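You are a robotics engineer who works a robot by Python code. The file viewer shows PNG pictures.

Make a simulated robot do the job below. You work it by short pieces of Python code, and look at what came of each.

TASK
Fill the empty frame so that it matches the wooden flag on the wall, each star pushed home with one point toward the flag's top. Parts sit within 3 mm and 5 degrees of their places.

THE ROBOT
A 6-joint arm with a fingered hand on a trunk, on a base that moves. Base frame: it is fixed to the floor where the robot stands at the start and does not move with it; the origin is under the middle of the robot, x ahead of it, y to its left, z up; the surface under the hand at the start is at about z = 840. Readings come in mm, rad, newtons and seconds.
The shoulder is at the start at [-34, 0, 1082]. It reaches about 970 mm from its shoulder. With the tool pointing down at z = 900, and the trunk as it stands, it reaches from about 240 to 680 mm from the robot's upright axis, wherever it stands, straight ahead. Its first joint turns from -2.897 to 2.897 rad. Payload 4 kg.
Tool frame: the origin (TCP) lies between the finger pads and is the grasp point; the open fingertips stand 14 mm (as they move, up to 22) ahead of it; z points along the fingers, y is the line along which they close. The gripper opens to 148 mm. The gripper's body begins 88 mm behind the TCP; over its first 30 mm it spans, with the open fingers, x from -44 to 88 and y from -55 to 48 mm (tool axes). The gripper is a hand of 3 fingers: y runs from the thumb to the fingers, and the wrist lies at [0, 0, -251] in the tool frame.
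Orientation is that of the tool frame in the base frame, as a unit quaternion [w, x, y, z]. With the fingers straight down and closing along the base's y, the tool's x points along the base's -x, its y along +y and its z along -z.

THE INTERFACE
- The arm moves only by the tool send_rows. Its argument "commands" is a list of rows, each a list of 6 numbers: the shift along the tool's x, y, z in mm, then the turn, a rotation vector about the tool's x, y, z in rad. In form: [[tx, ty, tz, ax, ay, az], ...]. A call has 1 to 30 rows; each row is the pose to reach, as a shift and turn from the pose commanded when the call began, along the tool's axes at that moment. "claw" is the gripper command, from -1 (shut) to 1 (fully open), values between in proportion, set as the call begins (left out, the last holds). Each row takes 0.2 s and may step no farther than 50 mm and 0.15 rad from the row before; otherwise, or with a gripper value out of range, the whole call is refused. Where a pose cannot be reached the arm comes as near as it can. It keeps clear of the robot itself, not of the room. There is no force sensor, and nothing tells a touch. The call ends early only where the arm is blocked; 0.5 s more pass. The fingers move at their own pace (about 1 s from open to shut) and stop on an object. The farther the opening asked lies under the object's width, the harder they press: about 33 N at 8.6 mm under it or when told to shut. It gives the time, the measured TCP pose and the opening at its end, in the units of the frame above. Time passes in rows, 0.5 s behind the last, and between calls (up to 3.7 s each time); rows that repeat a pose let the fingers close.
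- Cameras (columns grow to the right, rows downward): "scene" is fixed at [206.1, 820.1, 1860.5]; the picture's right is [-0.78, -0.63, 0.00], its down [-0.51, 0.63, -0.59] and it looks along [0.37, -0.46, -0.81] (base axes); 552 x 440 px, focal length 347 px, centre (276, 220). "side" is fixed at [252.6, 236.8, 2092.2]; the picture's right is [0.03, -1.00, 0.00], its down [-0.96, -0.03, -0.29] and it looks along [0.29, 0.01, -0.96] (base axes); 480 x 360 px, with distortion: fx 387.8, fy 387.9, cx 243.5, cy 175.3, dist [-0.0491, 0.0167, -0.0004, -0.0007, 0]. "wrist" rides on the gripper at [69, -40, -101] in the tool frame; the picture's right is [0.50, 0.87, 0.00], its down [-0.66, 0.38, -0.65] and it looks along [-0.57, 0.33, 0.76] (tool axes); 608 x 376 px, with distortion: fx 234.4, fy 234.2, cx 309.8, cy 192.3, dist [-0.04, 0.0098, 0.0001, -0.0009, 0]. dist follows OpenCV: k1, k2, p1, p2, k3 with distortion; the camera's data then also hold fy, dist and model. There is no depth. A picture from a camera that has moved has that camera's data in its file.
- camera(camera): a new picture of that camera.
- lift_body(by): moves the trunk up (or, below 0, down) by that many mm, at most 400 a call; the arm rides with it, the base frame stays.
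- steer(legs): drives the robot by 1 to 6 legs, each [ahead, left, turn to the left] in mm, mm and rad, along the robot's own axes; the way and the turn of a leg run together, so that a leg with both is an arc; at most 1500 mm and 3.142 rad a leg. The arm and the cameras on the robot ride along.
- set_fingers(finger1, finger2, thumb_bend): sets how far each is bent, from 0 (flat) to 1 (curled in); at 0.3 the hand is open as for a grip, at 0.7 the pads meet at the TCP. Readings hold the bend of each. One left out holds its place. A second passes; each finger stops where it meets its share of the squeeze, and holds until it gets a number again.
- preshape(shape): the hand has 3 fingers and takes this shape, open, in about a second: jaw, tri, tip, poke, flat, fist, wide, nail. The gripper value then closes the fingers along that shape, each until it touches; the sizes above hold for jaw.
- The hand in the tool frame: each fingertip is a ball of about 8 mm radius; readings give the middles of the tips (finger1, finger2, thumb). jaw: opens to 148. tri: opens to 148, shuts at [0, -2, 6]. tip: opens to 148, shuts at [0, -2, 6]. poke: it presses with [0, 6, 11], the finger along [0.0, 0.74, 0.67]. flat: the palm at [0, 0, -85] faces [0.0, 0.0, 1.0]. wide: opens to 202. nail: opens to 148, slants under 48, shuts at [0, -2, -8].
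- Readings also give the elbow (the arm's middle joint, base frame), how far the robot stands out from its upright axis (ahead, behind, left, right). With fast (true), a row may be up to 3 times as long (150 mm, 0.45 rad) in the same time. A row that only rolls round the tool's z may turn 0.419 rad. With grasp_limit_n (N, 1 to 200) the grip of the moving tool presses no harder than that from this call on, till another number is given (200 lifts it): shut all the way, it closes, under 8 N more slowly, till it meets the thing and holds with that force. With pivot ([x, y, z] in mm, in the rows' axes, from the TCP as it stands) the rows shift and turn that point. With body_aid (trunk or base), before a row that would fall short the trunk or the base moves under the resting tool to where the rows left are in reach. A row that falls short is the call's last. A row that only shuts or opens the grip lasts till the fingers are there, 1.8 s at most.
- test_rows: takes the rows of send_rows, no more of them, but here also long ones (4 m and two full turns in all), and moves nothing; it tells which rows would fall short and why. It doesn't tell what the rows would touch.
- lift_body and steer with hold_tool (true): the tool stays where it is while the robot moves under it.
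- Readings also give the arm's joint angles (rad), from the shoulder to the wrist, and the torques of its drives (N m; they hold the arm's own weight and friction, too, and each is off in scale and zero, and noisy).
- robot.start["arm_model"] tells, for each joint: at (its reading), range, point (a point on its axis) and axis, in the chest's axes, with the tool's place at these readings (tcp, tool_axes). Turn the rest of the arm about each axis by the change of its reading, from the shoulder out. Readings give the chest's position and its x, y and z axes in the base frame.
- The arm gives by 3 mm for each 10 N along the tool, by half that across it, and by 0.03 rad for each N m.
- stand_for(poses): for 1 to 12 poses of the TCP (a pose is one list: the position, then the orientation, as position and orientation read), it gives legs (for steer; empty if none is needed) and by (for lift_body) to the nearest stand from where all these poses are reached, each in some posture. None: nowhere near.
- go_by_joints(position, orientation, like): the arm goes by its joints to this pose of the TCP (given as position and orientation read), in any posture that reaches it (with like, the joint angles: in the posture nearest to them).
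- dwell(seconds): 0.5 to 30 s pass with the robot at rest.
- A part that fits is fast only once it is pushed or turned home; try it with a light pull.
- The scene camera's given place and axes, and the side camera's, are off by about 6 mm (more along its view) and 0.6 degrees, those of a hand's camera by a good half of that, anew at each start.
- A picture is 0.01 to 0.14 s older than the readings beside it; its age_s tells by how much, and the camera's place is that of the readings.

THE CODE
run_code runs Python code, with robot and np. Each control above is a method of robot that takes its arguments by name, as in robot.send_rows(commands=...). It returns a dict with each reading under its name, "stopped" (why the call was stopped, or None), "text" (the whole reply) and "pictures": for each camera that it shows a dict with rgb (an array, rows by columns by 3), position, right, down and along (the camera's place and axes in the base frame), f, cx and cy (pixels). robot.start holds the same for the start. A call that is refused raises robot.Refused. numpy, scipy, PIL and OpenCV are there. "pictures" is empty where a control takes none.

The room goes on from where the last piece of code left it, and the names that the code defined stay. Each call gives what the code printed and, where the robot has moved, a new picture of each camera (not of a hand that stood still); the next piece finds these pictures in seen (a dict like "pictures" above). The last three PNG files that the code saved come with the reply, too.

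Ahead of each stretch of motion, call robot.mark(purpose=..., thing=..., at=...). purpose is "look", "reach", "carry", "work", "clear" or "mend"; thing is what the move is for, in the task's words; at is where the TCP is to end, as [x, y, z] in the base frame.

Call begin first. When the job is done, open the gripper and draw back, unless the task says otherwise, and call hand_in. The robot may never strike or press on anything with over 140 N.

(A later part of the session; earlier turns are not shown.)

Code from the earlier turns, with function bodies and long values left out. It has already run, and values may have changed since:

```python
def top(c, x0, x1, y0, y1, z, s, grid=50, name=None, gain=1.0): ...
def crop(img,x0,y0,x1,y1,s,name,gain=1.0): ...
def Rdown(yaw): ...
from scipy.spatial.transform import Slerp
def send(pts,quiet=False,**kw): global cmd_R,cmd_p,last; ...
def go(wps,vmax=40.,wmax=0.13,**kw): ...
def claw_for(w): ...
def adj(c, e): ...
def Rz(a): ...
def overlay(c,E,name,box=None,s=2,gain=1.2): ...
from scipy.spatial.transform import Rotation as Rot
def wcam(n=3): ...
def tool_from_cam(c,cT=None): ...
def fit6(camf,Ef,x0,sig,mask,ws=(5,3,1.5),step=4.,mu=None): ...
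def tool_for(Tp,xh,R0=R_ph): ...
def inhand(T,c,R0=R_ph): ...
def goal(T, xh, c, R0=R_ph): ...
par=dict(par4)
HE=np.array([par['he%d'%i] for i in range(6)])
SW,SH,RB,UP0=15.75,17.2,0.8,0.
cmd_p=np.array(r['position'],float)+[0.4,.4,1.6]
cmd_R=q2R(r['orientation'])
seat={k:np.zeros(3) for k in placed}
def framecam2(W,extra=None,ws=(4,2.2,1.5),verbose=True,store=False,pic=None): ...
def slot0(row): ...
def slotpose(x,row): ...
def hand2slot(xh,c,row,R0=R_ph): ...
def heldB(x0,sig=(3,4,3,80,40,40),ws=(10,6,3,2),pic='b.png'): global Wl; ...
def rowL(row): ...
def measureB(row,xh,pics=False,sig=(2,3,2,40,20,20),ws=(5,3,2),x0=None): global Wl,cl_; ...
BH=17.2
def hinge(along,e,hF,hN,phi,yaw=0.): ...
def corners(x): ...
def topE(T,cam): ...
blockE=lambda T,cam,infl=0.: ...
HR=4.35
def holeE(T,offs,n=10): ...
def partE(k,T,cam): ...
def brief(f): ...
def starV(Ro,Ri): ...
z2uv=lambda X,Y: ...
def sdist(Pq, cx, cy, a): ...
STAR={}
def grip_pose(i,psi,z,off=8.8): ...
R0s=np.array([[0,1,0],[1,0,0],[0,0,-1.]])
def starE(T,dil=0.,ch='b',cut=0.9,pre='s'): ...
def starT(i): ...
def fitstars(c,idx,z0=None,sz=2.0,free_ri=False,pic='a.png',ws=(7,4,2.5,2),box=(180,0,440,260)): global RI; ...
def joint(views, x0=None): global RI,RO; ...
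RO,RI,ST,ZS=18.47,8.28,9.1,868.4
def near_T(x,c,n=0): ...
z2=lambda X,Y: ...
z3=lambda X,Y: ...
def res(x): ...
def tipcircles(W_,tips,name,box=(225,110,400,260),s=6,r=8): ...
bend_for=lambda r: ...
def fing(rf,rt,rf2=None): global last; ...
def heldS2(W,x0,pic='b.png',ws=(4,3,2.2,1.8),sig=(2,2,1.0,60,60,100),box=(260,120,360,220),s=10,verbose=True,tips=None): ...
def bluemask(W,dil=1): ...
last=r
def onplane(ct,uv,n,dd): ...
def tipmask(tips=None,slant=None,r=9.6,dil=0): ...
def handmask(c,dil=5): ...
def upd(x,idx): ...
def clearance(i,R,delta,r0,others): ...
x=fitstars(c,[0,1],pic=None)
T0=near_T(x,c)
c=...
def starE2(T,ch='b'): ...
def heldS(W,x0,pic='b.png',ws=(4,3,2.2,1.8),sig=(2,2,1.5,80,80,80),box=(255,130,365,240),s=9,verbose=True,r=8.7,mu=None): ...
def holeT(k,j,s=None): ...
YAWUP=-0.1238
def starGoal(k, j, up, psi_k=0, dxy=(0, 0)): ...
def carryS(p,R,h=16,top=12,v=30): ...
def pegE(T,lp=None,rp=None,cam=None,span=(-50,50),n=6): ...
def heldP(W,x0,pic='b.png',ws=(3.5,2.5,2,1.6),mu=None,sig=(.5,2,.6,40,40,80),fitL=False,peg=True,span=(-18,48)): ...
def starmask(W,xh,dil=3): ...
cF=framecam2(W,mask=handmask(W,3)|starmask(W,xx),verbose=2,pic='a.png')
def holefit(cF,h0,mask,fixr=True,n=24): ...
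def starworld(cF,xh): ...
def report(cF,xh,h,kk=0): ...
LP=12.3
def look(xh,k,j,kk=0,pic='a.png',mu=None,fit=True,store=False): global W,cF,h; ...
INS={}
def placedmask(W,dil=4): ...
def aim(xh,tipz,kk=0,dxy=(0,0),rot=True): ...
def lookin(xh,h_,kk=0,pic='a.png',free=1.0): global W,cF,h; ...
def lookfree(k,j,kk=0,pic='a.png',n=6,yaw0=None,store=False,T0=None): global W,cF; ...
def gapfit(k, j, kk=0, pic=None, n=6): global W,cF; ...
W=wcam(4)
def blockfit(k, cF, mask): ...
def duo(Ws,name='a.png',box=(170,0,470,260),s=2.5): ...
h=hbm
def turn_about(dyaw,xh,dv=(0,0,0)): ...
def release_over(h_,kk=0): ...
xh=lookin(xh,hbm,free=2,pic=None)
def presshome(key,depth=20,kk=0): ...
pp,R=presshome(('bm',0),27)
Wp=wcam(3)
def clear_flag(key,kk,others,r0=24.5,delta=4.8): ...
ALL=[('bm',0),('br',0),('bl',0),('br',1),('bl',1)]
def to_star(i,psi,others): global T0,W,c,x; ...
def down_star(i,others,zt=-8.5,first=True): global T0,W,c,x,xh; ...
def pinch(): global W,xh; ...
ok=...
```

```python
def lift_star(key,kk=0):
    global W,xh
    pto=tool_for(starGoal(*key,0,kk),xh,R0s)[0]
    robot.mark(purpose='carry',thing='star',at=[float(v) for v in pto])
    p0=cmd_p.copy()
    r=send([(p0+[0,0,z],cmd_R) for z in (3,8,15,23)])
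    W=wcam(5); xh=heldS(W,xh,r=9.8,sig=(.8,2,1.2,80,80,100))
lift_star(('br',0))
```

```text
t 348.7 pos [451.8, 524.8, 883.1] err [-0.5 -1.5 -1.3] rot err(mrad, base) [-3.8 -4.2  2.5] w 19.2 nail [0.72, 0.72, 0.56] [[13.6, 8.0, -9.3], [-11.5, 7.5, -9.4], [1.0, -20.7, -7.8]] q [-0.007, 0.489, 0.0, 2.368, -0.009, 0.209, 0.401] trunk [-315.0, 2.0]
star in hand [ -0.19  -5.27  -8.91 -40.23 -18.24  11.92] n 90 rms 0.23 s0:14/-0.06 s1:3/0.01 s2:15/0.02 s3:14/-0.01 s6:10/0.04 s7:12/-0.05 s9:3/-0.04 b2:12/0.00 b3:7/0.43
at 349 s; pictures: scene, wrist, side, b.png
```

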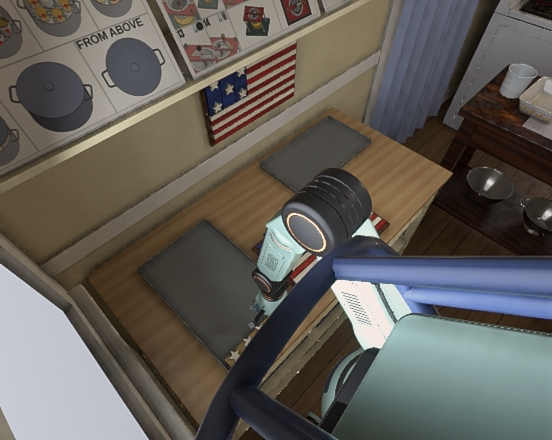

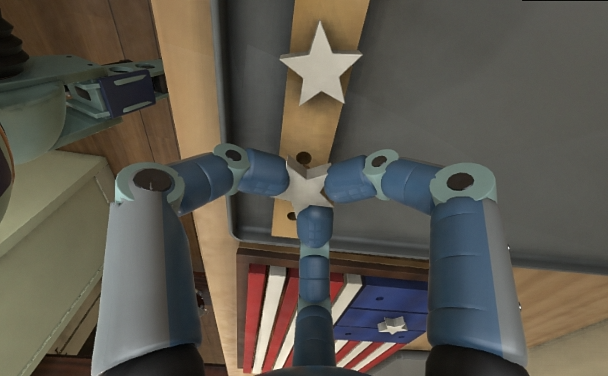

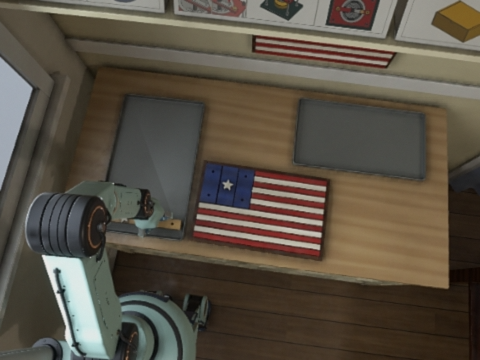

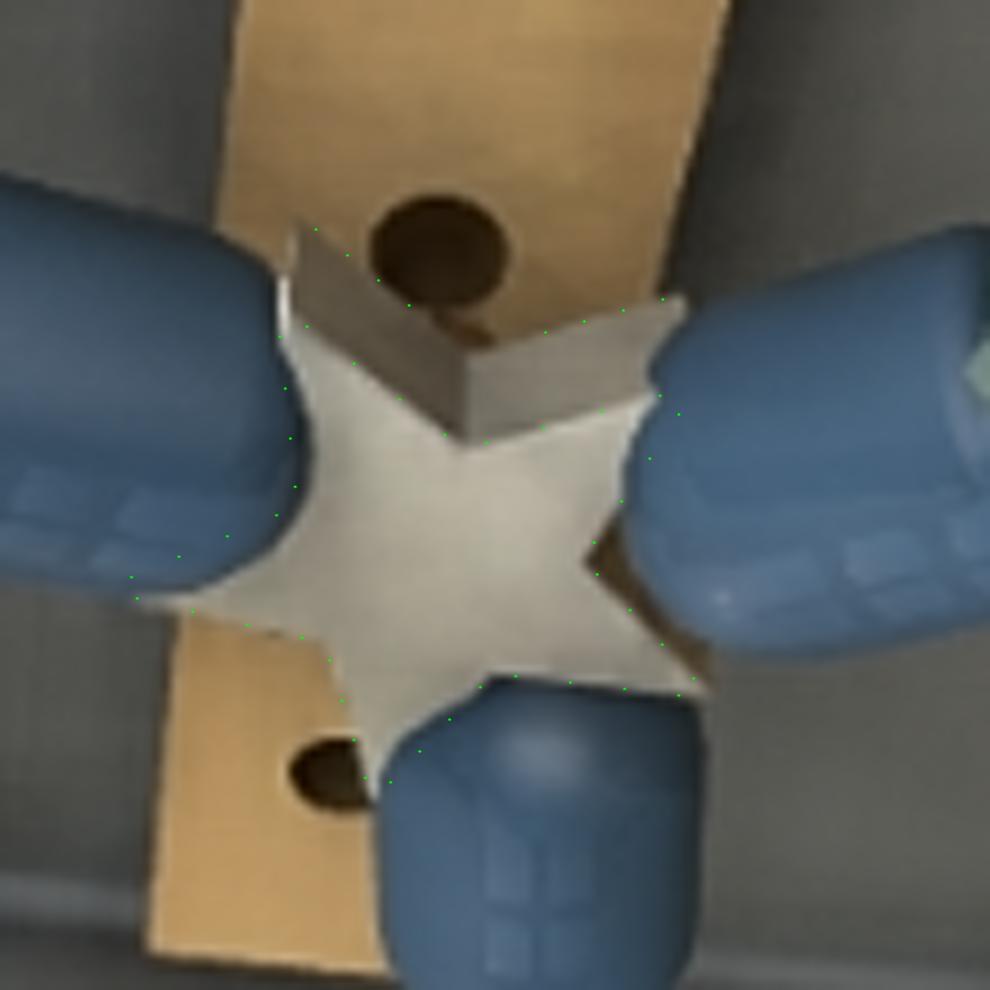

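```python
def carry_star(key,kk=0,h_=17,top_=15):
    global xh,W
    p,R=tool_for(starGoal(*key,LP+5.5,kk),xh,R0s)
    r=go(carryS(p+[0.3,1.2,0.5],R,h=h_,top=top_))
    W=wcam(5); xx=heldP(W,xh,sig=(.3,1,.3,25,10,30),span=(-48,2),pic=None); xh=xx[:6]
    xh=look(xh,*key,kk=kk,store=True)
key=('br',0); kk=0
xh[0]+=0.3; xh[2]-=0.4
carry_star(key)
```

```text
t 351.7 pos [612.5, 241.5, 881.4] err [ 0.1 -0.9 -3. ] rot err(mrad, base) [ 0.4 -0.8 -4.2] w 19.5 nail [0.71, 0.72, 0.56] [[13.6, 8.0, -9.3], [-11.5, 7.5, -9.4], [1.0, -20.7, -7.8]] q [0.487, 0.885, 0.0, 1.422, 0.049, 0.813, -0.456] trunk [-315.0, 2.0]
star in hand [  0.19  -5.48  -9.17 -34.75 -36.38   9.05  -0.01  -0.02   8.62] n 85 rms 0.11 s2:15/-0.04 s3:14/0.02 s6:11/-0.01 s7:11/0.02 s9:3/0.01 b2:12/0.02 b3:12/-0.02 p0:1/0.21 p1:1/0.16 p2:2/-0.04 p3:2/-0.13 p4:1/-0.00
star in hand [  0.14  -5.46  -9.1  -35.01 -40.51   9.86  -0.03  -0.01   8.73] n 83 rms 0.11 s2:15/-0.03 s3:14/0.02 s6:10/-0.01 s7:11/0.02 s9:3/0.01 b2:12/0.02 b3:12/-0.02 p1:1/0.28 p2:2/0.09 p3:2/-0.13 p4:1/-0.05
frame cam [-1.51  0.25 -0.35  0.16 -0.61 -1.34] [0.2  0.16 0.15 0.87 0.79 0.63] 46 388 mad 0.08
hole [-0.19 -0.12] r 4.31 n 8 rms 0.11
peg tip - hole (up,left,z) [ 1.6  -0.72  3.47] | star bottom [ 1.66 -0.46 15.77] | rot [-21.   5.  -2.]
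at 352 s; pictures: scene, wrist, side, a.png
```

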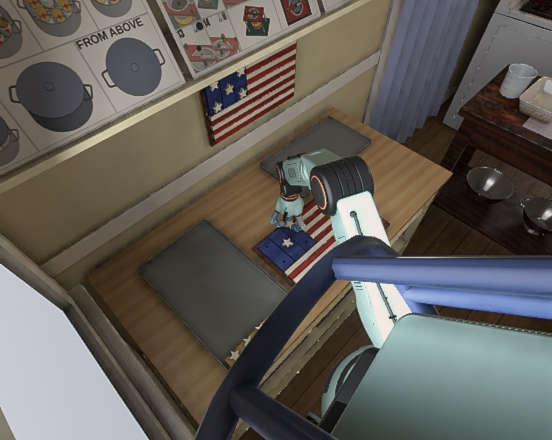

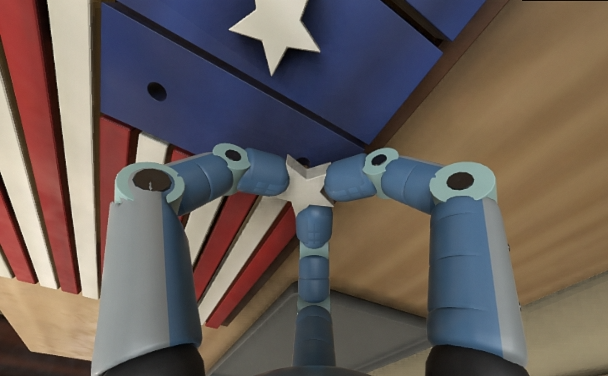

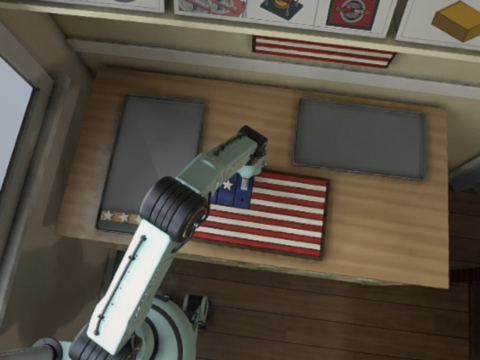

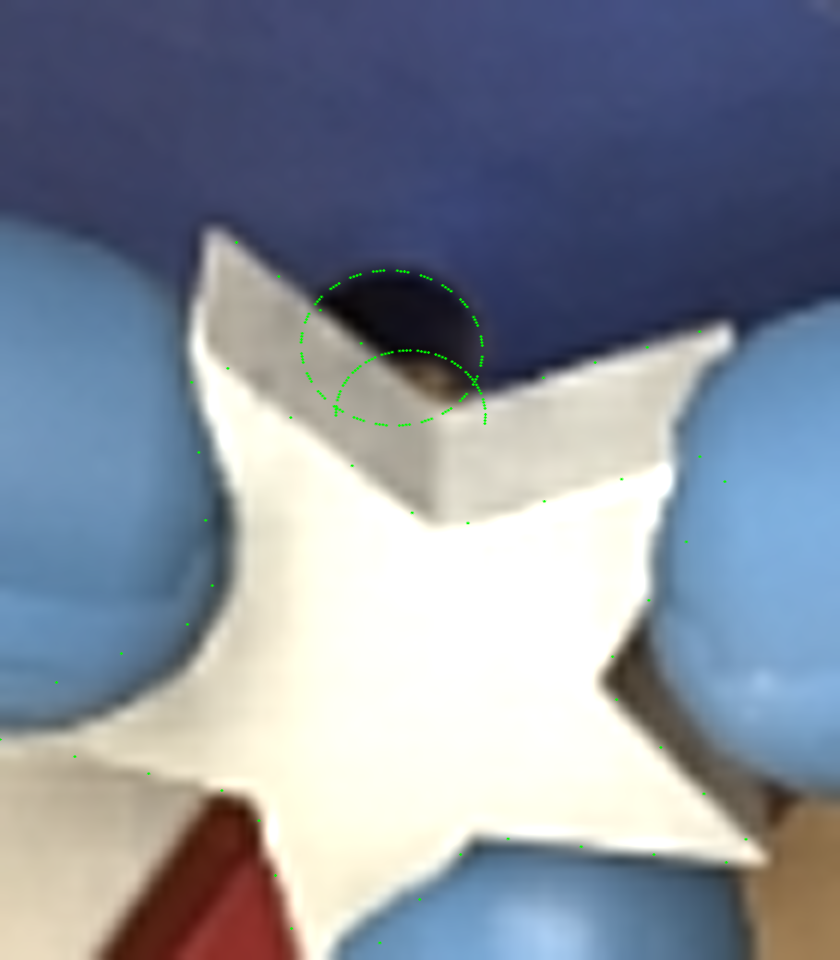

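```python
W=wcam(10)
crop(W['rgb'],290,150,320,176,30,'a.png',2.2)
def heldP2(W,x0,mu=None,sig=(.3,1,.3,25,25,30),verbose=True):
    # all clean edges, without the peg
    return heldP(W,x0,mu=mu,sig=sig,peg=False,pic=None)[:6]
x_a=heldP2(W,xh); x_b=heldS(W,xh,r=9.9,sig=(1,2,1,100,100,100),pic='b.png')
```

```text
star in hand [  0.16  -5.47  -9.13 -33.45 -42.06  11.13  -0.04  -0.02  12.3 ] n 78 rms 0.10 s2:15/-0.02 s3:14/0.01 s6:11/-0.01 s7:11/0.01 s9:3/0.04 b2:12/0.01 b3:12/-0.01
star in hand [  0.03  -5.41  -8.96 -34.01 -36.66   9.93] n 94 rms 0.11 s0:14/-0.05 s1:3/0.03 s2:15/-0.03 s3:13/0.04 s6:11/-0.00 s7:11/-0.01 s9:3/0.01 b2:12/0.03 b3:12/-0.01
at 352 s; pictures: a.png, b.png
```

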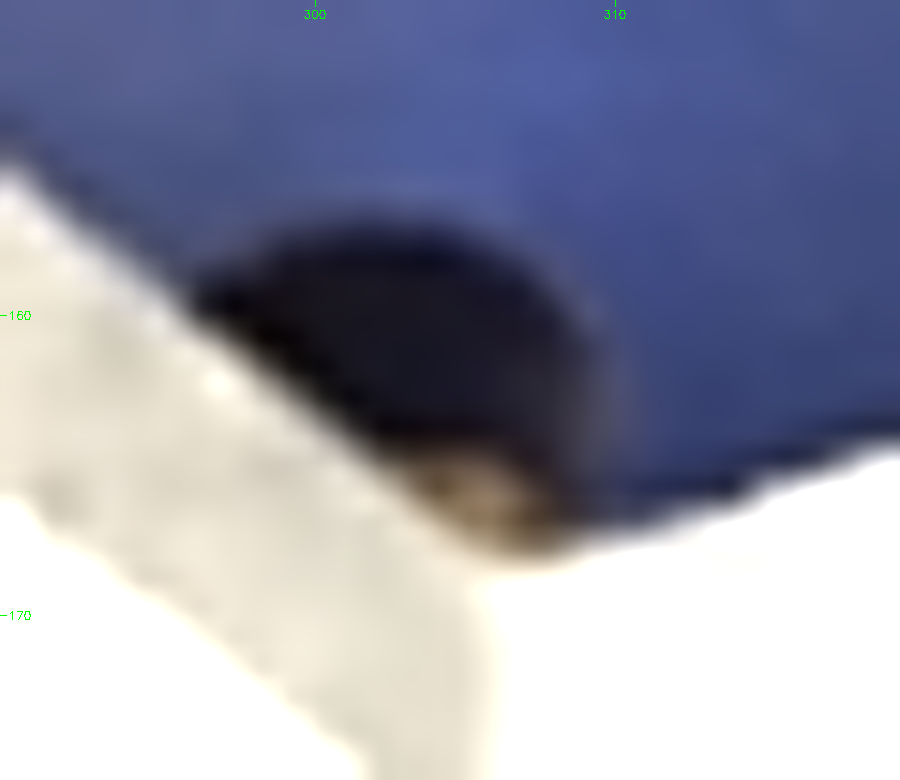

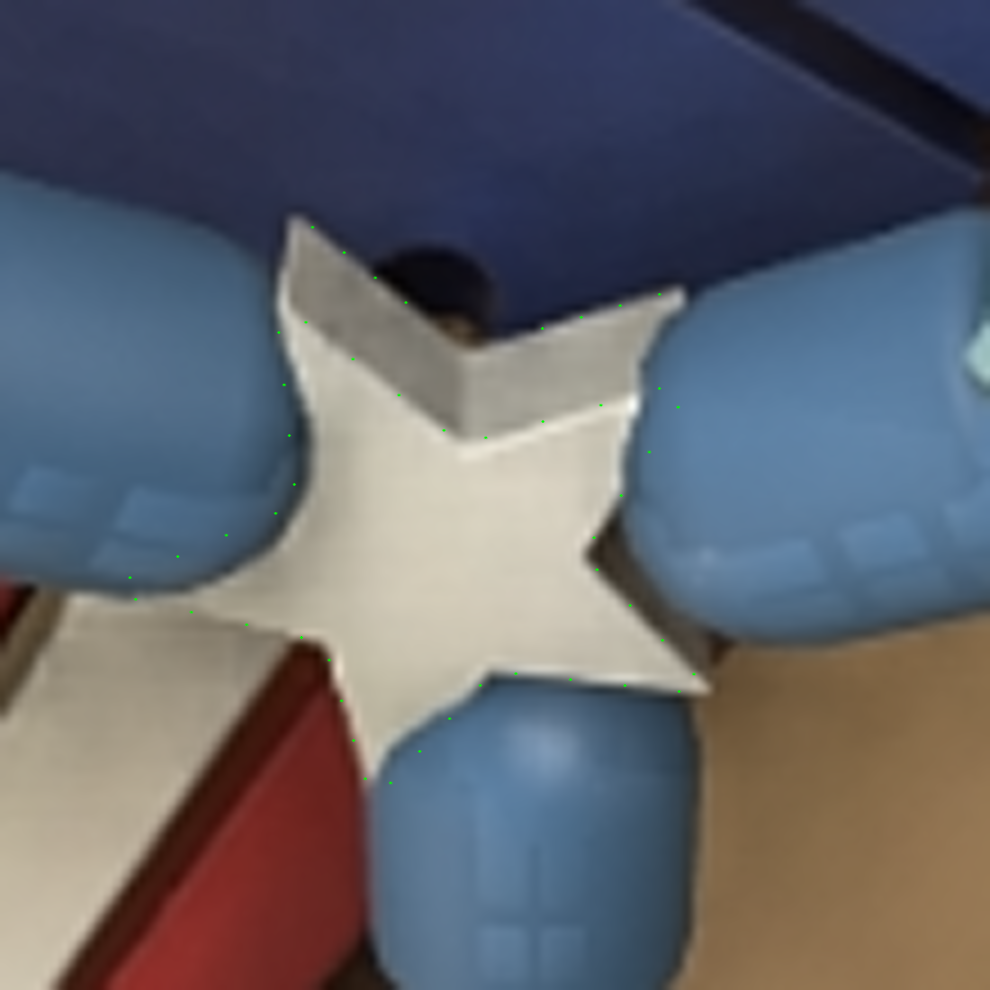

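```python
def look(xh,k,j,kk=0,pic='a.png',store=False,sig=(.15,1,.3,20,12,30)):
    global W,cF,h
    W=wcam(5)
    xh=heldP(W,xh[:6],sig=sig,peg=False,pic=None)[:6]
    cF=framecam2(W,mask=handmask(W,3)|starmask(W,xh)|placedmask(W),store=store)
    h=holeT(k,j)+Rz(YAWUP)@[0,-0.12,0]; Eh={}
    if store:
        try:
            h2,Eh=holefit(cF,holeT(k,j),starmask(W,xh,2)); h=(h+h2)/2
        except Exception as e: print('hole not seen')
        HH[(k,j)]=h.copy()
    else: h=HH[(k,j)]
    report(cF,xh,h,kk)
    a=np.linspace(0,2*np.pi,25); C=h+np.c_[HR*np.cos(a),HR*np.sin(a),0*a]; Eh={'h%d'%i:(C[i],C[i]*.7+C[i+1]*.3) for i in range(24)}
    if pic: overlay(cF,{**Eh,**starE2(starworld(cF,xh)),**pegE(starworld(cF,xh),cam=cF['position'],span=(-90,90),n=8)},pic,(270,135,340,215),12,1.5)
    return xh
HH={key:h.copy()}
xh=np.array([0.1,-5.44,-9.05,-34,-42,10.])
report(cF,xh,h)
p,R=aim(xh,1.5); print(p-cmd_p)
r=send([(p,R)])
xh=look(xh,*key)
```

```text
peg tip - hole (up,left,z) [ 1.6  -0.79  3.42] | star bottom [ 1.67 -0.51 15.72] | rot [-23.   6.  -2.]
[-1.59189578  0.72247916 -1.87702492]
t 352.2 pos [610.9, 241.8, 881.3] err [ 0.1 -1.3 -1.2] rot err(mrad, base) [-2.1 -1.8  1.6] w 19.5 nail [0.71, 0.72, 0.56] [[13.6, 8.0, -9.3], [-11.5, 7.5, -9.4], [1.0, -20.7, -7.8]] q [0.496, 0.885, 0.0, 1.428, 0.075, 0.812, -0.492] trunk [-315.0, 2.0]
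star in hand [  0.1   -5.45  -9.06 -30.48 -40.42  11.84  -0.02  -0.01  12.3 ] n 77 rms 0.08 s2:15/-0.02 s3:13/0.01 s6:11/-0.02 s7:11/0.01 s9:3/0.04 b2:12/0.01 b3:12/-0.01
frame cam [ 0.2  -0.42  0.05  0.35 -1.01 -2.34] [0.21 0.17 0.16 0.94 0.85 0.66] 45 375 mad 0.07
peg tip - hole (up,left,z) [-0.01 -0.38  2.43] | star bottom [ 0.01 -0.34 14.73] | rot [-4.  2.  4.]
at 352 s; pictures: scene, wrist, side, a.png
```

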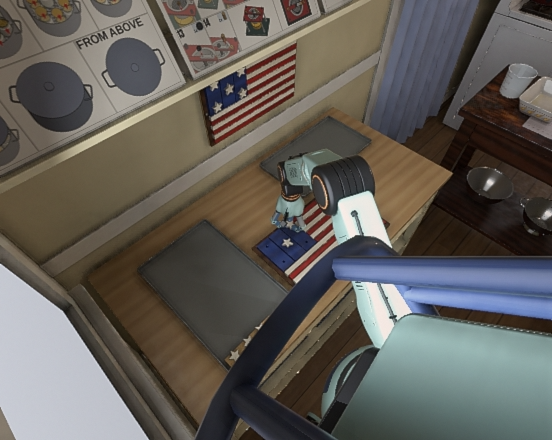

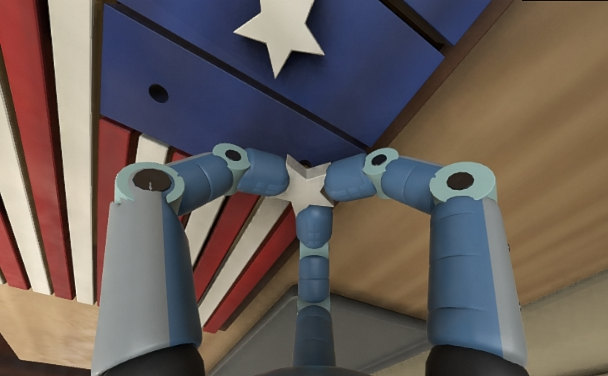

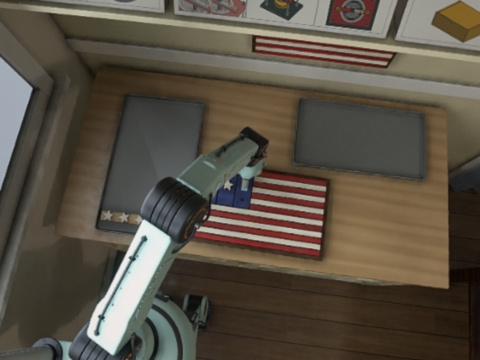

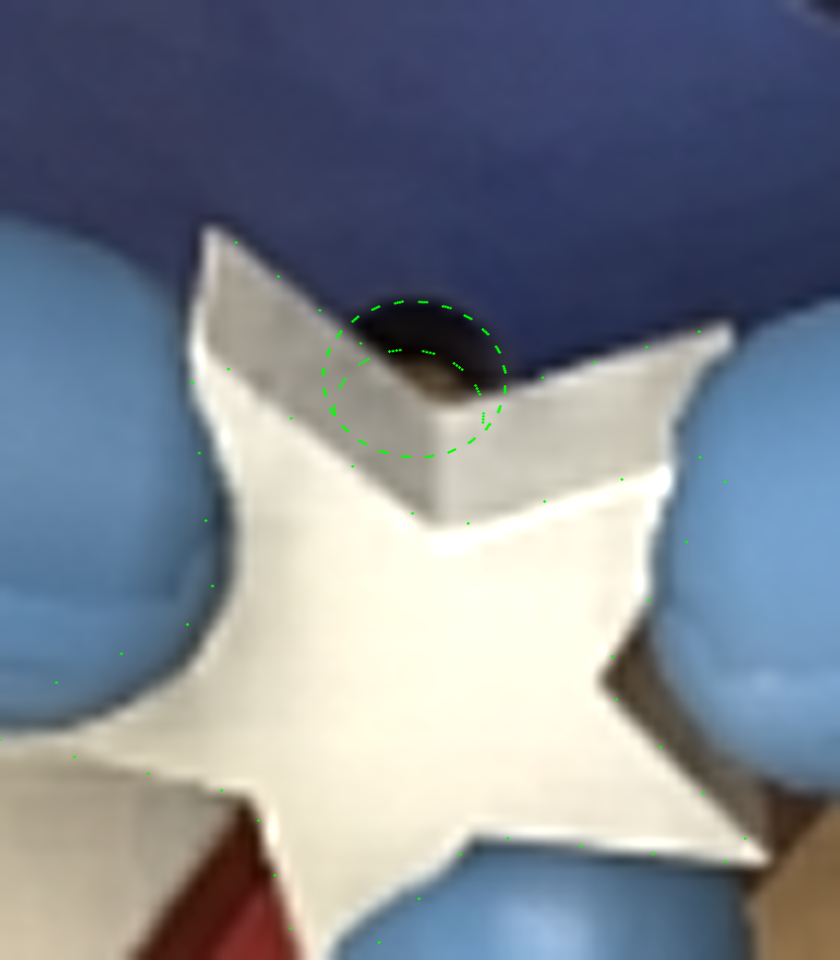

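```python
def insert(key,kk=0):
    global xh
    ps,Rs=starworld(cF,xh); tip=ps+Rs@[0,0,-ST-LP]; e=HH[key]-tip
    p0=cmd_p+[e[0],e[1],0]; z0=-e[2]
    robot.mark(purpose='work',thing='star',at=[float(v) for v in p0-[0,0,z0+LP]])
    x0=xh.copy()
    r=send([(p0-[0,0,z0*.4],cmd_R),(p0-[0,0,z0+1.2],cmd_R),(p0-[0,0,z0+4.5],cmd_R)])
    xh=lookin(xh,HH[key],kk,free=2,pic=None)
    ps,Rs=starworld(cF,xh); gap=ps[2]-ST-HH[key][2]
    if gap>LP-3 or np.abs(xh[3:5]-x0[3:5]).max()>70: print('NOT IN'); return False
    dy=(YAWUP+kk*2*np.pi/5-np.arctan2(Rs[1,0],Rs[0,0])+np.pi)%(2*np.pi)-np.pi
    p,R=turn_about(dy,xh)
    r=send([(p-[0,0,(gap-.6)*.55],R),(p-[0,0,gap-.6],R)])
    xh=lookin(xh,HH[key],kk,free=2)
    return True
ok=insert(key)
```

```text
t 353.1 pos [609.0, 242.4, 874.5] err [-1.8 -1.1 -1.1] rot err(mrad, base) [-1.9  1.   1.6] w 19.9 nail [0.71, 0.72, 0.56] [[13.1, 8.0, -9.0], [-11.5, 7.5, -9.4], [1.0, -20.7, -7.8]] q [0.496, 0.894, 0.0, 1.433, 0.077, 0.799, -0.494] trunk [-315.0, 2.0]
star in hand [  0.04  -5.42  -9.34 -34.89 -42.15   7.55  -0.04   0.05  12.3 ] n 75 rms 0.06 s2:14/0.01 s3:13/-0.01 s6:11/0.01 s7:10/0.01 s9:3/-0.06 b2:12/-0.02 b3:12/0.02
frame cam [ 0.37  0.53  0.98 -1.15 -1.5  -1.38] [0.21 0.16 0.15 0.91 0.84 0.63] 43 375 mad 0.07
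peg tip - hole (up,left,z) [-1.29  0.25 -4.28] | star bottom [-1.29  0.3   8.02] | rot [-4. -1.  9.]
torques [1.43, -22.22, 0.66, -5.82, -0.08, -0.29, 0.18]
t 354.0 pos [609.3, 243.6, 867.4] err [-1.5  0.2 -0.7] rot err(mrad, base) [-5.2 -4.2  0.1] w 19.9 nail [0.71, 0.72, 0.56] [[13.1, 8.0, -9.0], [-11.5, 7.5, -9.4], [1.0, -20.7, -7.8]] q [0.496, 0.906, 0.0, 1.429, 0.079, 0.789, -0.487] trunk [-315.0, 2.0]
star in hand [  0.05  -5.36  -9.21 -36.19 -45.78   1.32   0.     0.06  12.3 ] n 78 rms 0.07 s2:15/-0.01 s3:13/0.01 s6:11/-0.01 s7:11/0.01 s9:4/0.02 b2:12/0.01 b3:12/-0.01
frame cam [ 0.45 -0.37  1.32 -0.75 -1.12 -1.51] [0.19 0.16 0.15 0.86 0.81 0.63] 44 374 mad 0.07
peg tip - hole (up,left,z) [ -0.98   0.18 -10.63] | star bottom [-1.02  0.29  1.67] | rot [-9. -3.  6.]
torques [2.89, -20.81, 0.45, -4.8, -0.35, -0.09, 0.17]
at 354 s; pictures: scene, wrist, side, a.png
```

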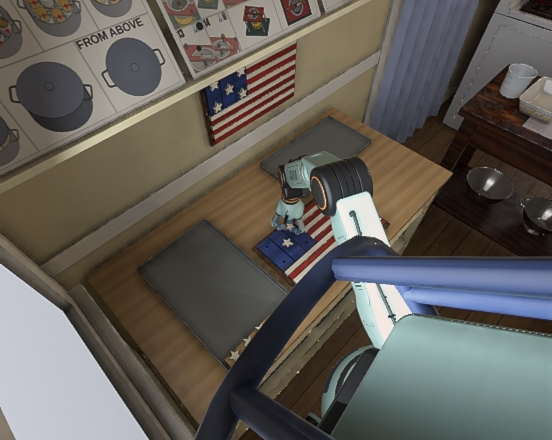

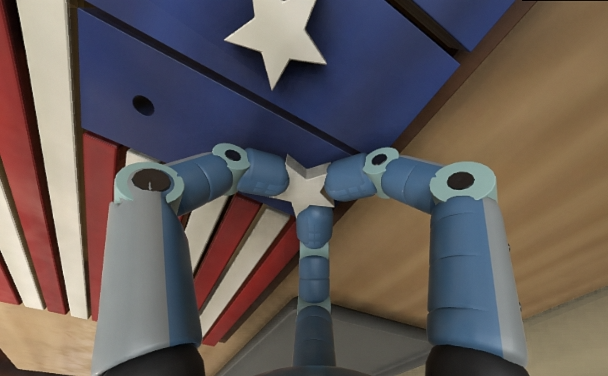

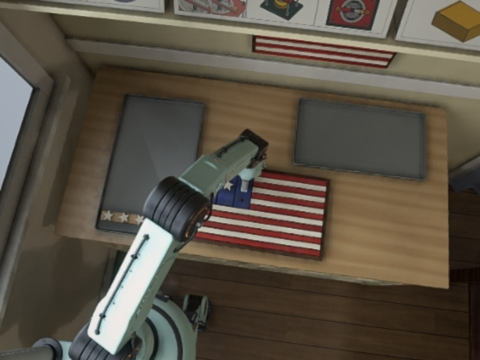

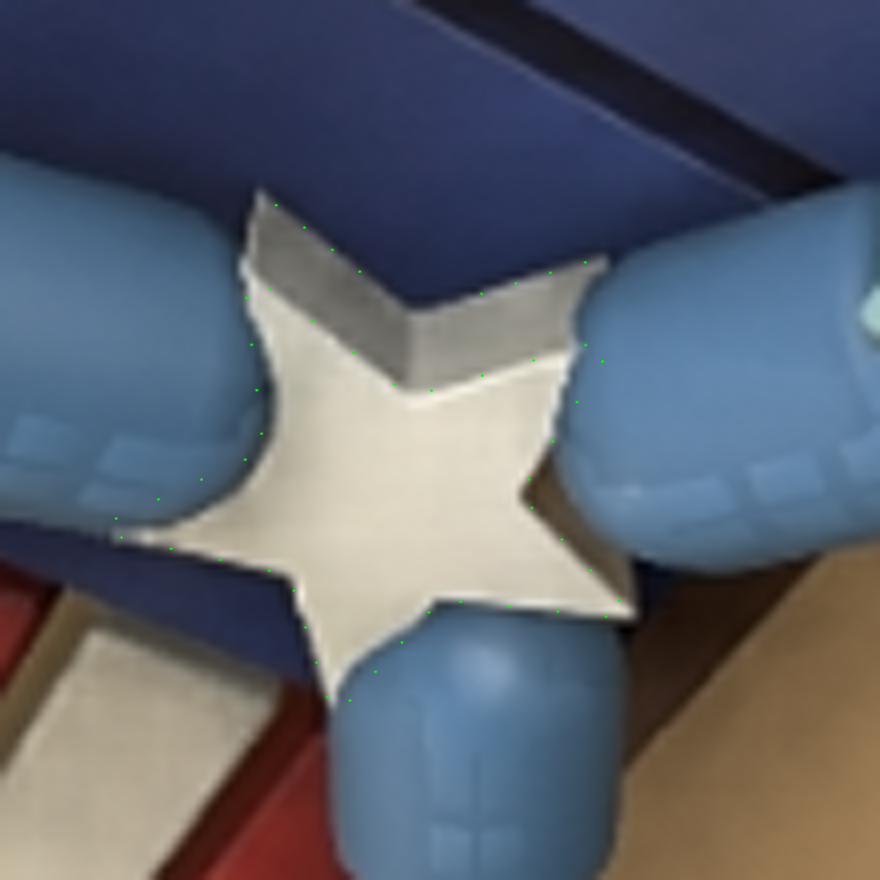

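```python
hn=starworld(cF,xh)[0].copy(); hn[2]=HH[key][2]
r=release_over(hn)
x_before=gapfit(*key,pic='b.png')
if abs(x_before[5])<55 and x_before[2]<2.5:
    pp,R=presshome(key,27)
    r=send([(pp-[0,0,15],R),(pp-[0,0,4],R),(pp+[0,0,3],R)])
    r=send([(pp+[0,0,3.5],R)],claw=claw_for(32))
    x_after=gapfit(*key,pic='a.png')
```

```text
t 356.2 pos [604.9, 242.2, 879.3] err [-1.9 -1.4 -1.5] rot err(mrad, base) [ 2.8 -2.4  1. ] w 32.1 nail [0.66, 0.65, 0.54] [[20.3, 12.2, -7.7], [-20.9, 12.5, -9.0], [0.5, -23.8, -7.6]] q [0.494, 0.852, 0.0, 1.504, 0.059, 0.726, -0.473] trunk [-315.0, 2.0]
frame cam [-0.24  0.11 -0.05 -0.33 -0.95  0.57] [0.19 0.16 0.14 0.85 0.75 0.61] 44 395 mad 0.07
star ('br', 0) block [0.3  0.25 1.64] | up -0.51 left -0.00 gap 1.32 tilt -10 -1 yaw 1.4 deg dil 0.03 n 129 rms 0.10 10
t 358.3 pos [608.8, 241.3, 871.5] err [ 0.6 -2.2 21.8] rot err(mrad, base) [ -8.1 -11.9   1. ] w 14.4 nail [0.75, 0.76, 0.92] [[9.6, 5.6, -15.2], [-8.4, 6.0, -13.7], [-0.5, -5.4, -13.5]] q [0.489, 0.88, 0.0, 1.485, 0.049, 0.702, -0.459] trunk [-315.0, 2.0]
[0.1, 6.92, 0.67, 7.51, 0.03, -0.21, 0.23]
t 359.4 pos [607.8, 243.0, 880.2] err [-0.4 -0.5  0.5] rot err(mrad, base) [ 1.1 -1.1  1. ] w 0.0 nail [0.74, 0.74, 0.64] [[7.9, 4.3, -8.0], [-6.9, 5.1, -8.3], [-0.2, -7.5, -7.5]] q [0.487, 0.857, 0.0, 1.494, 0.049, 0.726, -0.459] trunk [-315.0, 2.0]
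t 360.3 pos [608.2, 241.9, 880.1] err [-0.  -1.6 -0.1] rot err(mrad, base) [ 1.1 -1.1  1. ] w 31.5 nail [0.66, 0.66, 0.54] [[21.2, 11.2, -8.0], [-20.4, 12.0, -7.9], [-0.3, -24.0, -8.2]] q [0.489, 0.857, 0.0, 1.494, 0.049, 0.728, -0.459] trunk [-315.0, 2.0]
frame cam [-0.42 -0.89  0.32 -0.83 -1.28  1.03] [0.18 0.13 0.1  0.87 0.76 0.62] 51 392 mad 0.09
star ('br', 0) block [0.2  1.03 1.38] | up -0.45 left -0.00 gap 0.81 tilt -11 -1 yaw 1.5 deg dil 0.07 n 123 rms 0.09 10
at 360 s; pictures: scene, wrist, side, b.png, a.png
```

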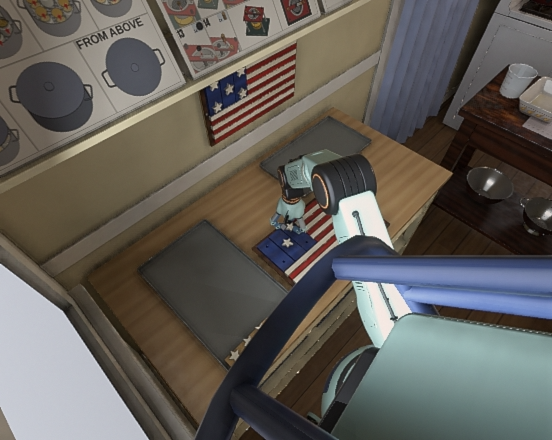

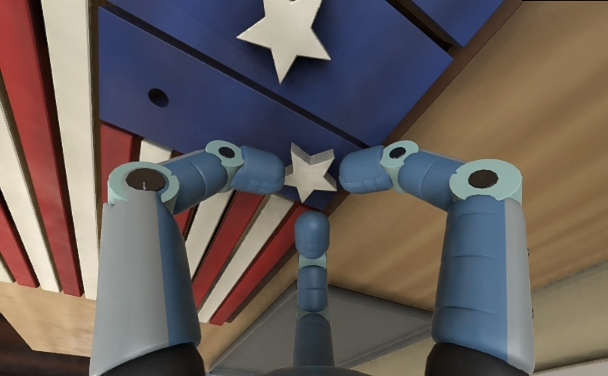

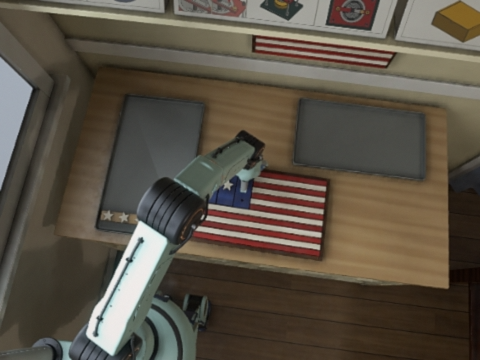

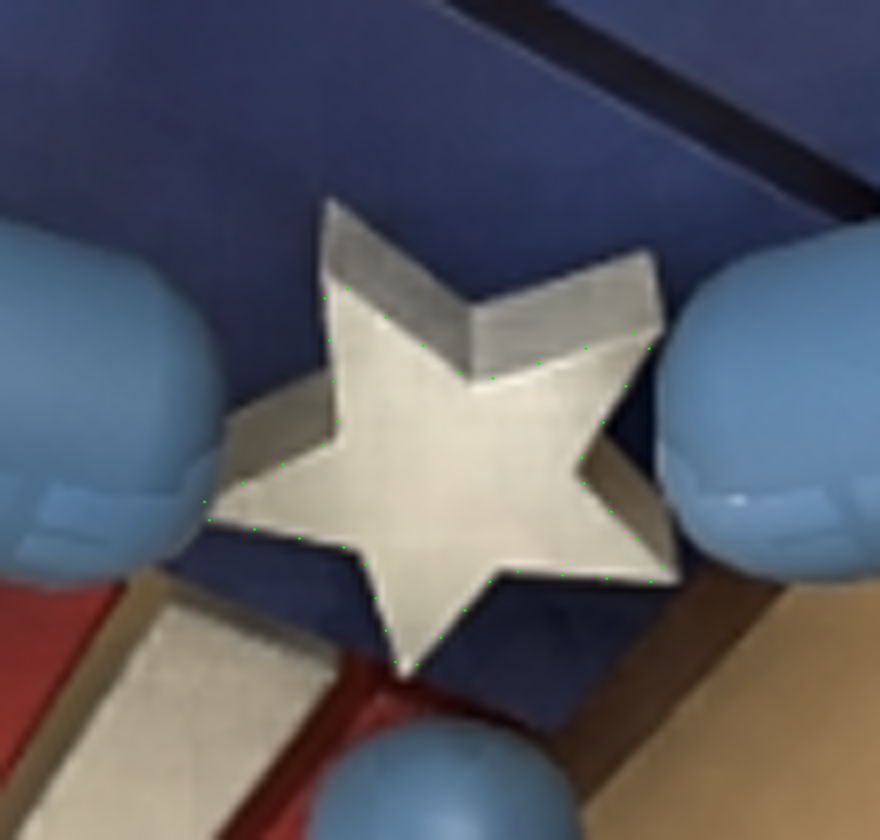

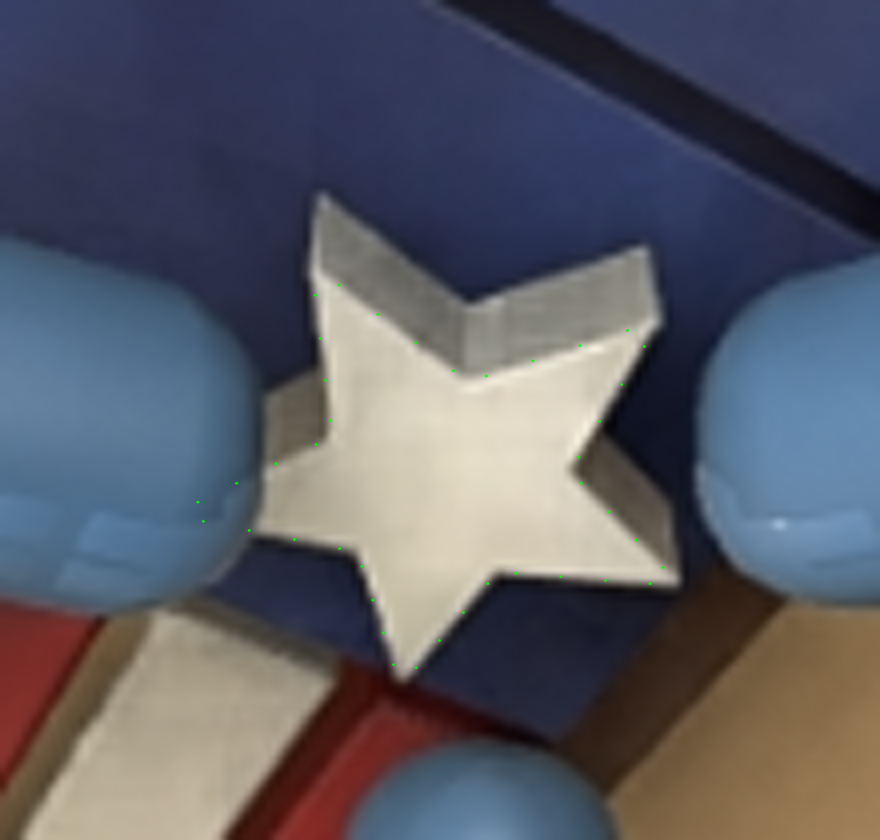

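```python
def latfit(key,g,cF,W,kk=0,pic=None):
    h0=holeT(*key)
    Tf=lambda x:(h0+Rz(YAWUP)@[x[0],x[1],ST+g],Rz(YAWUP+x[2]/1000))
    Ef=lambda x:starE(Tf(x),dil=x[3])
    x,sd,D=fit6(lambda x:cF,Ef,[0,0,0,.05],[3,3,300,.3],handmask(W,1),ws=(6,3,2.2,1.8),step=1.2)
    a=np.concatenate(list(D.values())); v=Rz(YAWUP).T@(cF['position']-Tf(x)[0])
    print(key,'gap',g,'-> up %.2f left %.2f yaw %.1f deg dil %.2f'%(x[0],x[1],np.degrees(x[2]/1000),x[3]),'n',len(a),'rms %.2f'%a.std(),'LOS slope',(v[:2]/v[2]).round(2))
    return x
print(seat['bm'],seat['br'],seat['bl'])
for g in (0,1): latfit(('bm',0),g,cF,W)
for g in (0,1): latfit(('br',0),g,cF,W)
Wbr=W; cFbr=cF
```

```text
[-0.41135637  1.07538739  0.31763736] [0.20461855 1.03113961 1.3802301 ] [-0.2925048  -0.59808222 -3.61268304]
('bm', 0) gap 0 -> up -0.19 left -0.24 yaw -0.2 deg dil 0.14 n 156 rms 0.13 LOS slope [0.02 0.13]
('bm', 0) gap 1 -> up -0.17 left -0.11 yaw -0.2 deg dil 0.06 n 156 rms 0.13 LOS slope [0.02 0.13]
('br', 0) gap 0 -> up -0.16 left -0.53 yaw 1.6 deg dil 0.15 n 121 rms 0.11 LOS slope [-0.37  0.67]
('br', 0) gap 1 -> up -0.54 left 0.14 yaw 1.6 deg dil 0.08 n 121 rms 0.11 LOS slope [-0.37  0.67]
at 360 s; pictures: none, as the robot has not moved
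```

```python
def thick(key,cF,W,g=0.7,ch='b'):
    h0=holeT(*key)
    Tf=lambda x:(h0+Rz(YAWUP)@[x[0],x[1],9.1+g],Rz(YAWUP+x[2]/1000))
    def Ef(x):
        T=Tf(x); p,R=T; V=starV(RO,RI); E={}; E0=starE(T,dil=x[3],ch=ch); E1=starE(T,dil=x[5],ch=ch)
        for i in range(10):
            A,B=V[i],V[(i+1)%10]; e=(B-A)/np.linalg.norm(B-A); n=np.array([-e[1],e[0],0]); vv=R.T@(cF['position']-p)-(A+B)/2; q=-(vv@n)/vv[2]
            if q>0.4:
                a,b=(1.8,2.5) if i%2==0 else (2.5,1.8)
                E['s%d'%i]=E1['s%d'%i]
                if i in(2,3): E['b%d'%i]=(p+R@(A+e*a-n*x[3]*.6-[0,0,x[4]]),p+R@(B-e*b-n*x[3]*.6-[0,0,x[4]]),R@np.array([0,0,1.]),ch,1)
            elif q<0.05: E['s%d'%i]=E0['s%d'%i]
        return E
    x,sd,D=fit6(lambda x:cF,Ef,[0,0,20,.05,9.2,0],[3,3,300,1,3,.02],handmask(W,0),ws=(4,2.5,2,1.6),step=1.)
    print(ch,x.round(2),' '.join('%s:%d/%.2f'%(k,len(v),v.mean()) for k,v in D.items()))
W10=wcam(12); c10=framecam2(W10,mask=handmask(W10,3)|placedmask(W10))
for ch in ('r','g','lum'): thick(('br',0),c10,W10,ch=ch)
crop(W10['rgb'],280,135,345,205,15,'a.png',1.5)
print(par['sh'],SH,BH,par['fz'])
```

```text
frame cam [-0.46 -0.89  0.22 -0.65 -0.91  0.93] [0.19 0.16 0.14 0.87 0.76 0.62] 44 384 mad 0.07
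r [-0.46  0.02 28.69  0.13  9.22  0.02] s0:15/0.06 s1:17/-0.11 s2:19/0.08 b2:16/0.03 s3:18/0.13 b3:16/-0.03 s4:16/-0.12 s5:7/-0.04 s6:10/0.15 s7:13/0.02 s8:14/-0.01 s9:17/0.21
g [-0.46  0.03 28.68  0.13  9.22  0.02] s0:15/0.06 s1:17/-0.12 s2:19/0.08 b2:16/0.03 s3:18/0.13 b3:16/-0.03 s4:16/-0.12 s5:7/-0.04 s6:10/0.15 s7:13/0.03 s8:14/-0.01 s9:17/0.21
lum [-0.46  0.03 28.68  0.13  9.21  0.02] s0:15/0.06 s1:17/-0.12 s2:19/0.08 b2:16/0.03 s3:18/0.13 b3:16/-0.03 s4:16/-0.12 s5:7/-0.04 s6:10/0.15 s7:13/0.03 s8:14/-0.01 s9:17/0.21
17.299611464734546 17.2 17.2 849.2747372827596
at 360 s; pictures: a.png
```

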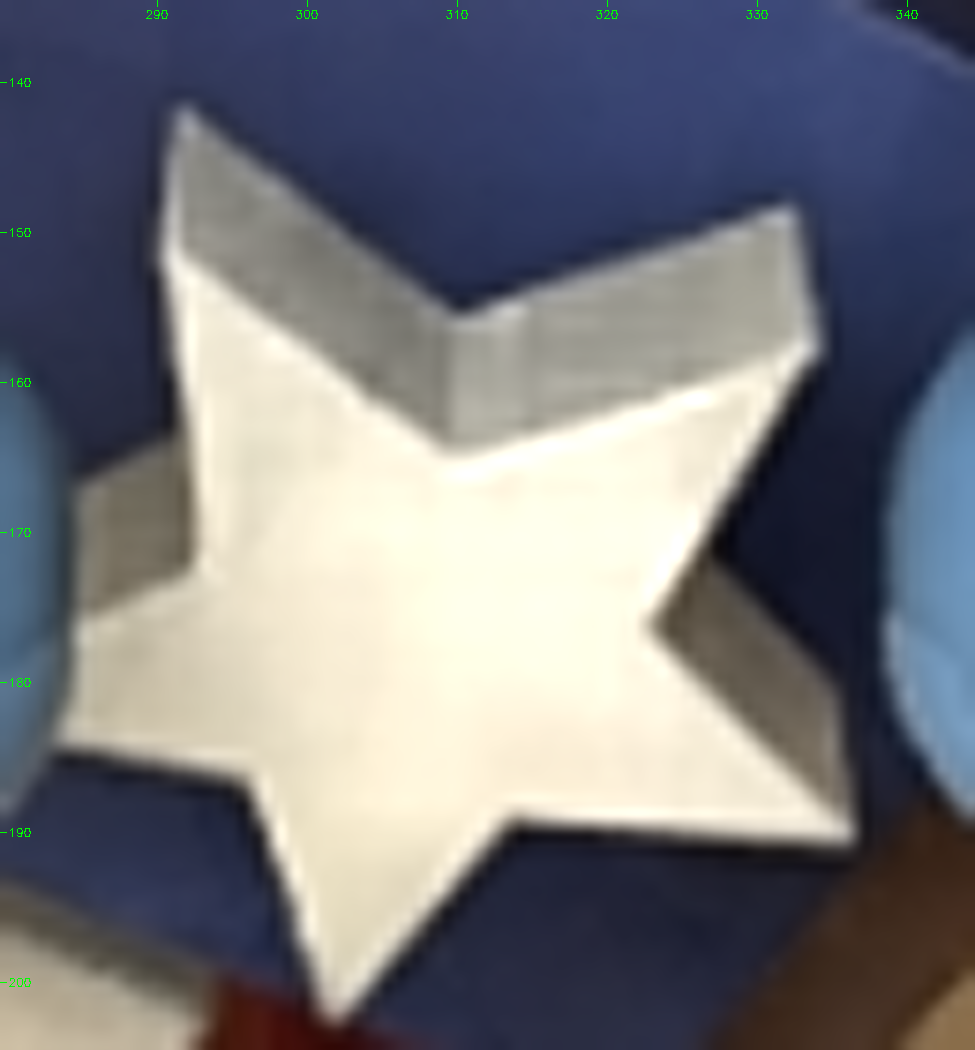

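```python
Ts=INS[key]
p,R=goal((Ts[0],Rz(YAWUP+x_after[5]/1000)),[0,-4.8,-8.3,0,0,0],cF,R0s); print(p-cmd_p)
robot.mark(purpose='work',thing='star',at=[float(v) for v in p])
r=send([(p+[0,0,6],R),(p+[0,0,1.5],R),(p,R)])
x_=gapfit(*key); xh=inhand(INS[key],cF,R0s); print(xh.round(2)); W0p=W; cF0=cF
if abs(xh[0])<1.5 and -6.5<xh[1]<-3.3:
    r=send([(cmd_p,cmd_R)],claw=-1,grasp_limit_n=3)
    xh=lookin(xh,holeT(*key),pic=None); Wa=W; cFa=cF
    pg=cmd_p.copy()
    r=send([(pg+[0,0,1.5],cmd_R),(pg+[0,0,2.8],cmd_R)])
    xh=lookin(xh,holeT(*key),free=2,pic=None); Wb=W; cFb=cF
    top(cF0,520,660,190,320,866.5,5,20,'c.png',1.8); top(cFa,520,660,190,320,866.5,5,20,'a.png',1.8); top(cFb,520,660,190,320,866.5,5,20,'b.png',1.8)
```

```text
[  1.71561994   0.4015474  -11.79519297]
t 361.2 pos [608.9, 242.4, 867.6] err [-1.  -1.5 -0.8] rot err(mrad, base) [-1.8  0.6  0.1] w 31.7 nail [0.66, 0.66, 0.54] [[21.2, 11.2, -8.0], [-20.4, 12.0, -7.9], [-0.3, -24.0, -8.2]] q [0.485, 0.883, 0.0, 1.484, 0.051, 0.71, -0.475] trunk [-315.0, 2.0]
frame cam [-0.47  1.11  1.01 -1.23 -0.41  0.5 ] [0.18 0.12 0.1  0.9  0.8  0.64] 52 377 mad 0.07
star ('br', 0) block [0.25 1.12 0.82] | up -0.32 left -0.00 gap 0.92 tilt -11 -1 yaw 1.9 deg dil 0.06 n 131 rms 0.10 10
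[-0.7  -4.89 -9.    0.15 -9.72 -8.53]
t 361.9 pos [608.9, 242.3, 867.6] err [-1.  -1.6 -0.8] rot err(mrad, base) [-1.8  0.6  0.1] w 24.6 nail [0.7, 0.7, 0.56] [[15.5, 10.2, -8.3], [-15.6, 9.0, -7.6], [0.1, -21.9, -8.7]] q [0.485, 0.881, 0.0, 1.485, 0.051, 0.71, -0.475] trunk [-315.0, 2.0]
star in hand [ -0.68  -4.18  -9.24   0.34 -12.88   3.36   0.02   0.2   12.3 ] n 84 rms 0.06 s2:17/-0.01 s3:16/0.01 s6:13/-0.02 s7:7/0.01 s9:8/0.02 b2:12/0.00 b3:11/-0.01
frame cam [-0.64  1.06  0.88 -1.43  0.07  0.63] [0.18 0.12 0.1  0.89 0.81 0.64] 50 369 mad 0.07
peg tip - hole (up,left,z) [  0.25  -0.36 -11.05] | star bottom [ 0.23 -0.18  1.25] | rot [-14.  -1.  22.]
torques [1.18, -20.31, 0.57, -5.32, 0.01, -0.09, 0.2]
t 362.7 pos [608.8, 243.1, 871.2] err [-1.1 -0.8  0. ] rot err(mrad, base) [-1.8  0.6  0.1] w 22.2 nail [0.71, 0.71, 0.56] [[15.0, 9.6, -8.6], [-14.1, 10.8, -9.1], [-0.4, -20.2, -8.5]] q [0.487, 0.876, 0.0, 1.487, 0.051, 0.714, -0.475] trunk [-315.0, 2.0]
star in hand [ -0.72  -3.36  -9.17 -15.79  -4.45 -16.81   0.1    0.23  12.3 ] n 83 rms 0.06 s2:15/0.02 s3:16/-0.02 s6:11/0.00 s7:10/0.01 s9:8/-0.01 b2:12/-0.02 b3:11/0.02
frame cam [ 0.25  0.69  0.4  -0.09  0.07  0.25] [0.19 0.12 0.11 0.91 0.82 0.65] 49 365 mad 0.07
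peg tip - hole (up,left,z) [ 0.94 -0.52 -8.4 ] | star bottom [ 0.73 -0.46  3.9 ] | rot [ -6. -17.  42.]
torques [1.03, -21.56, 0.61, -5.85, 0.01, -0.03, 0.23]
at 363 s; pictures: scene, wrist, side, c.png, a.png, b.png
```

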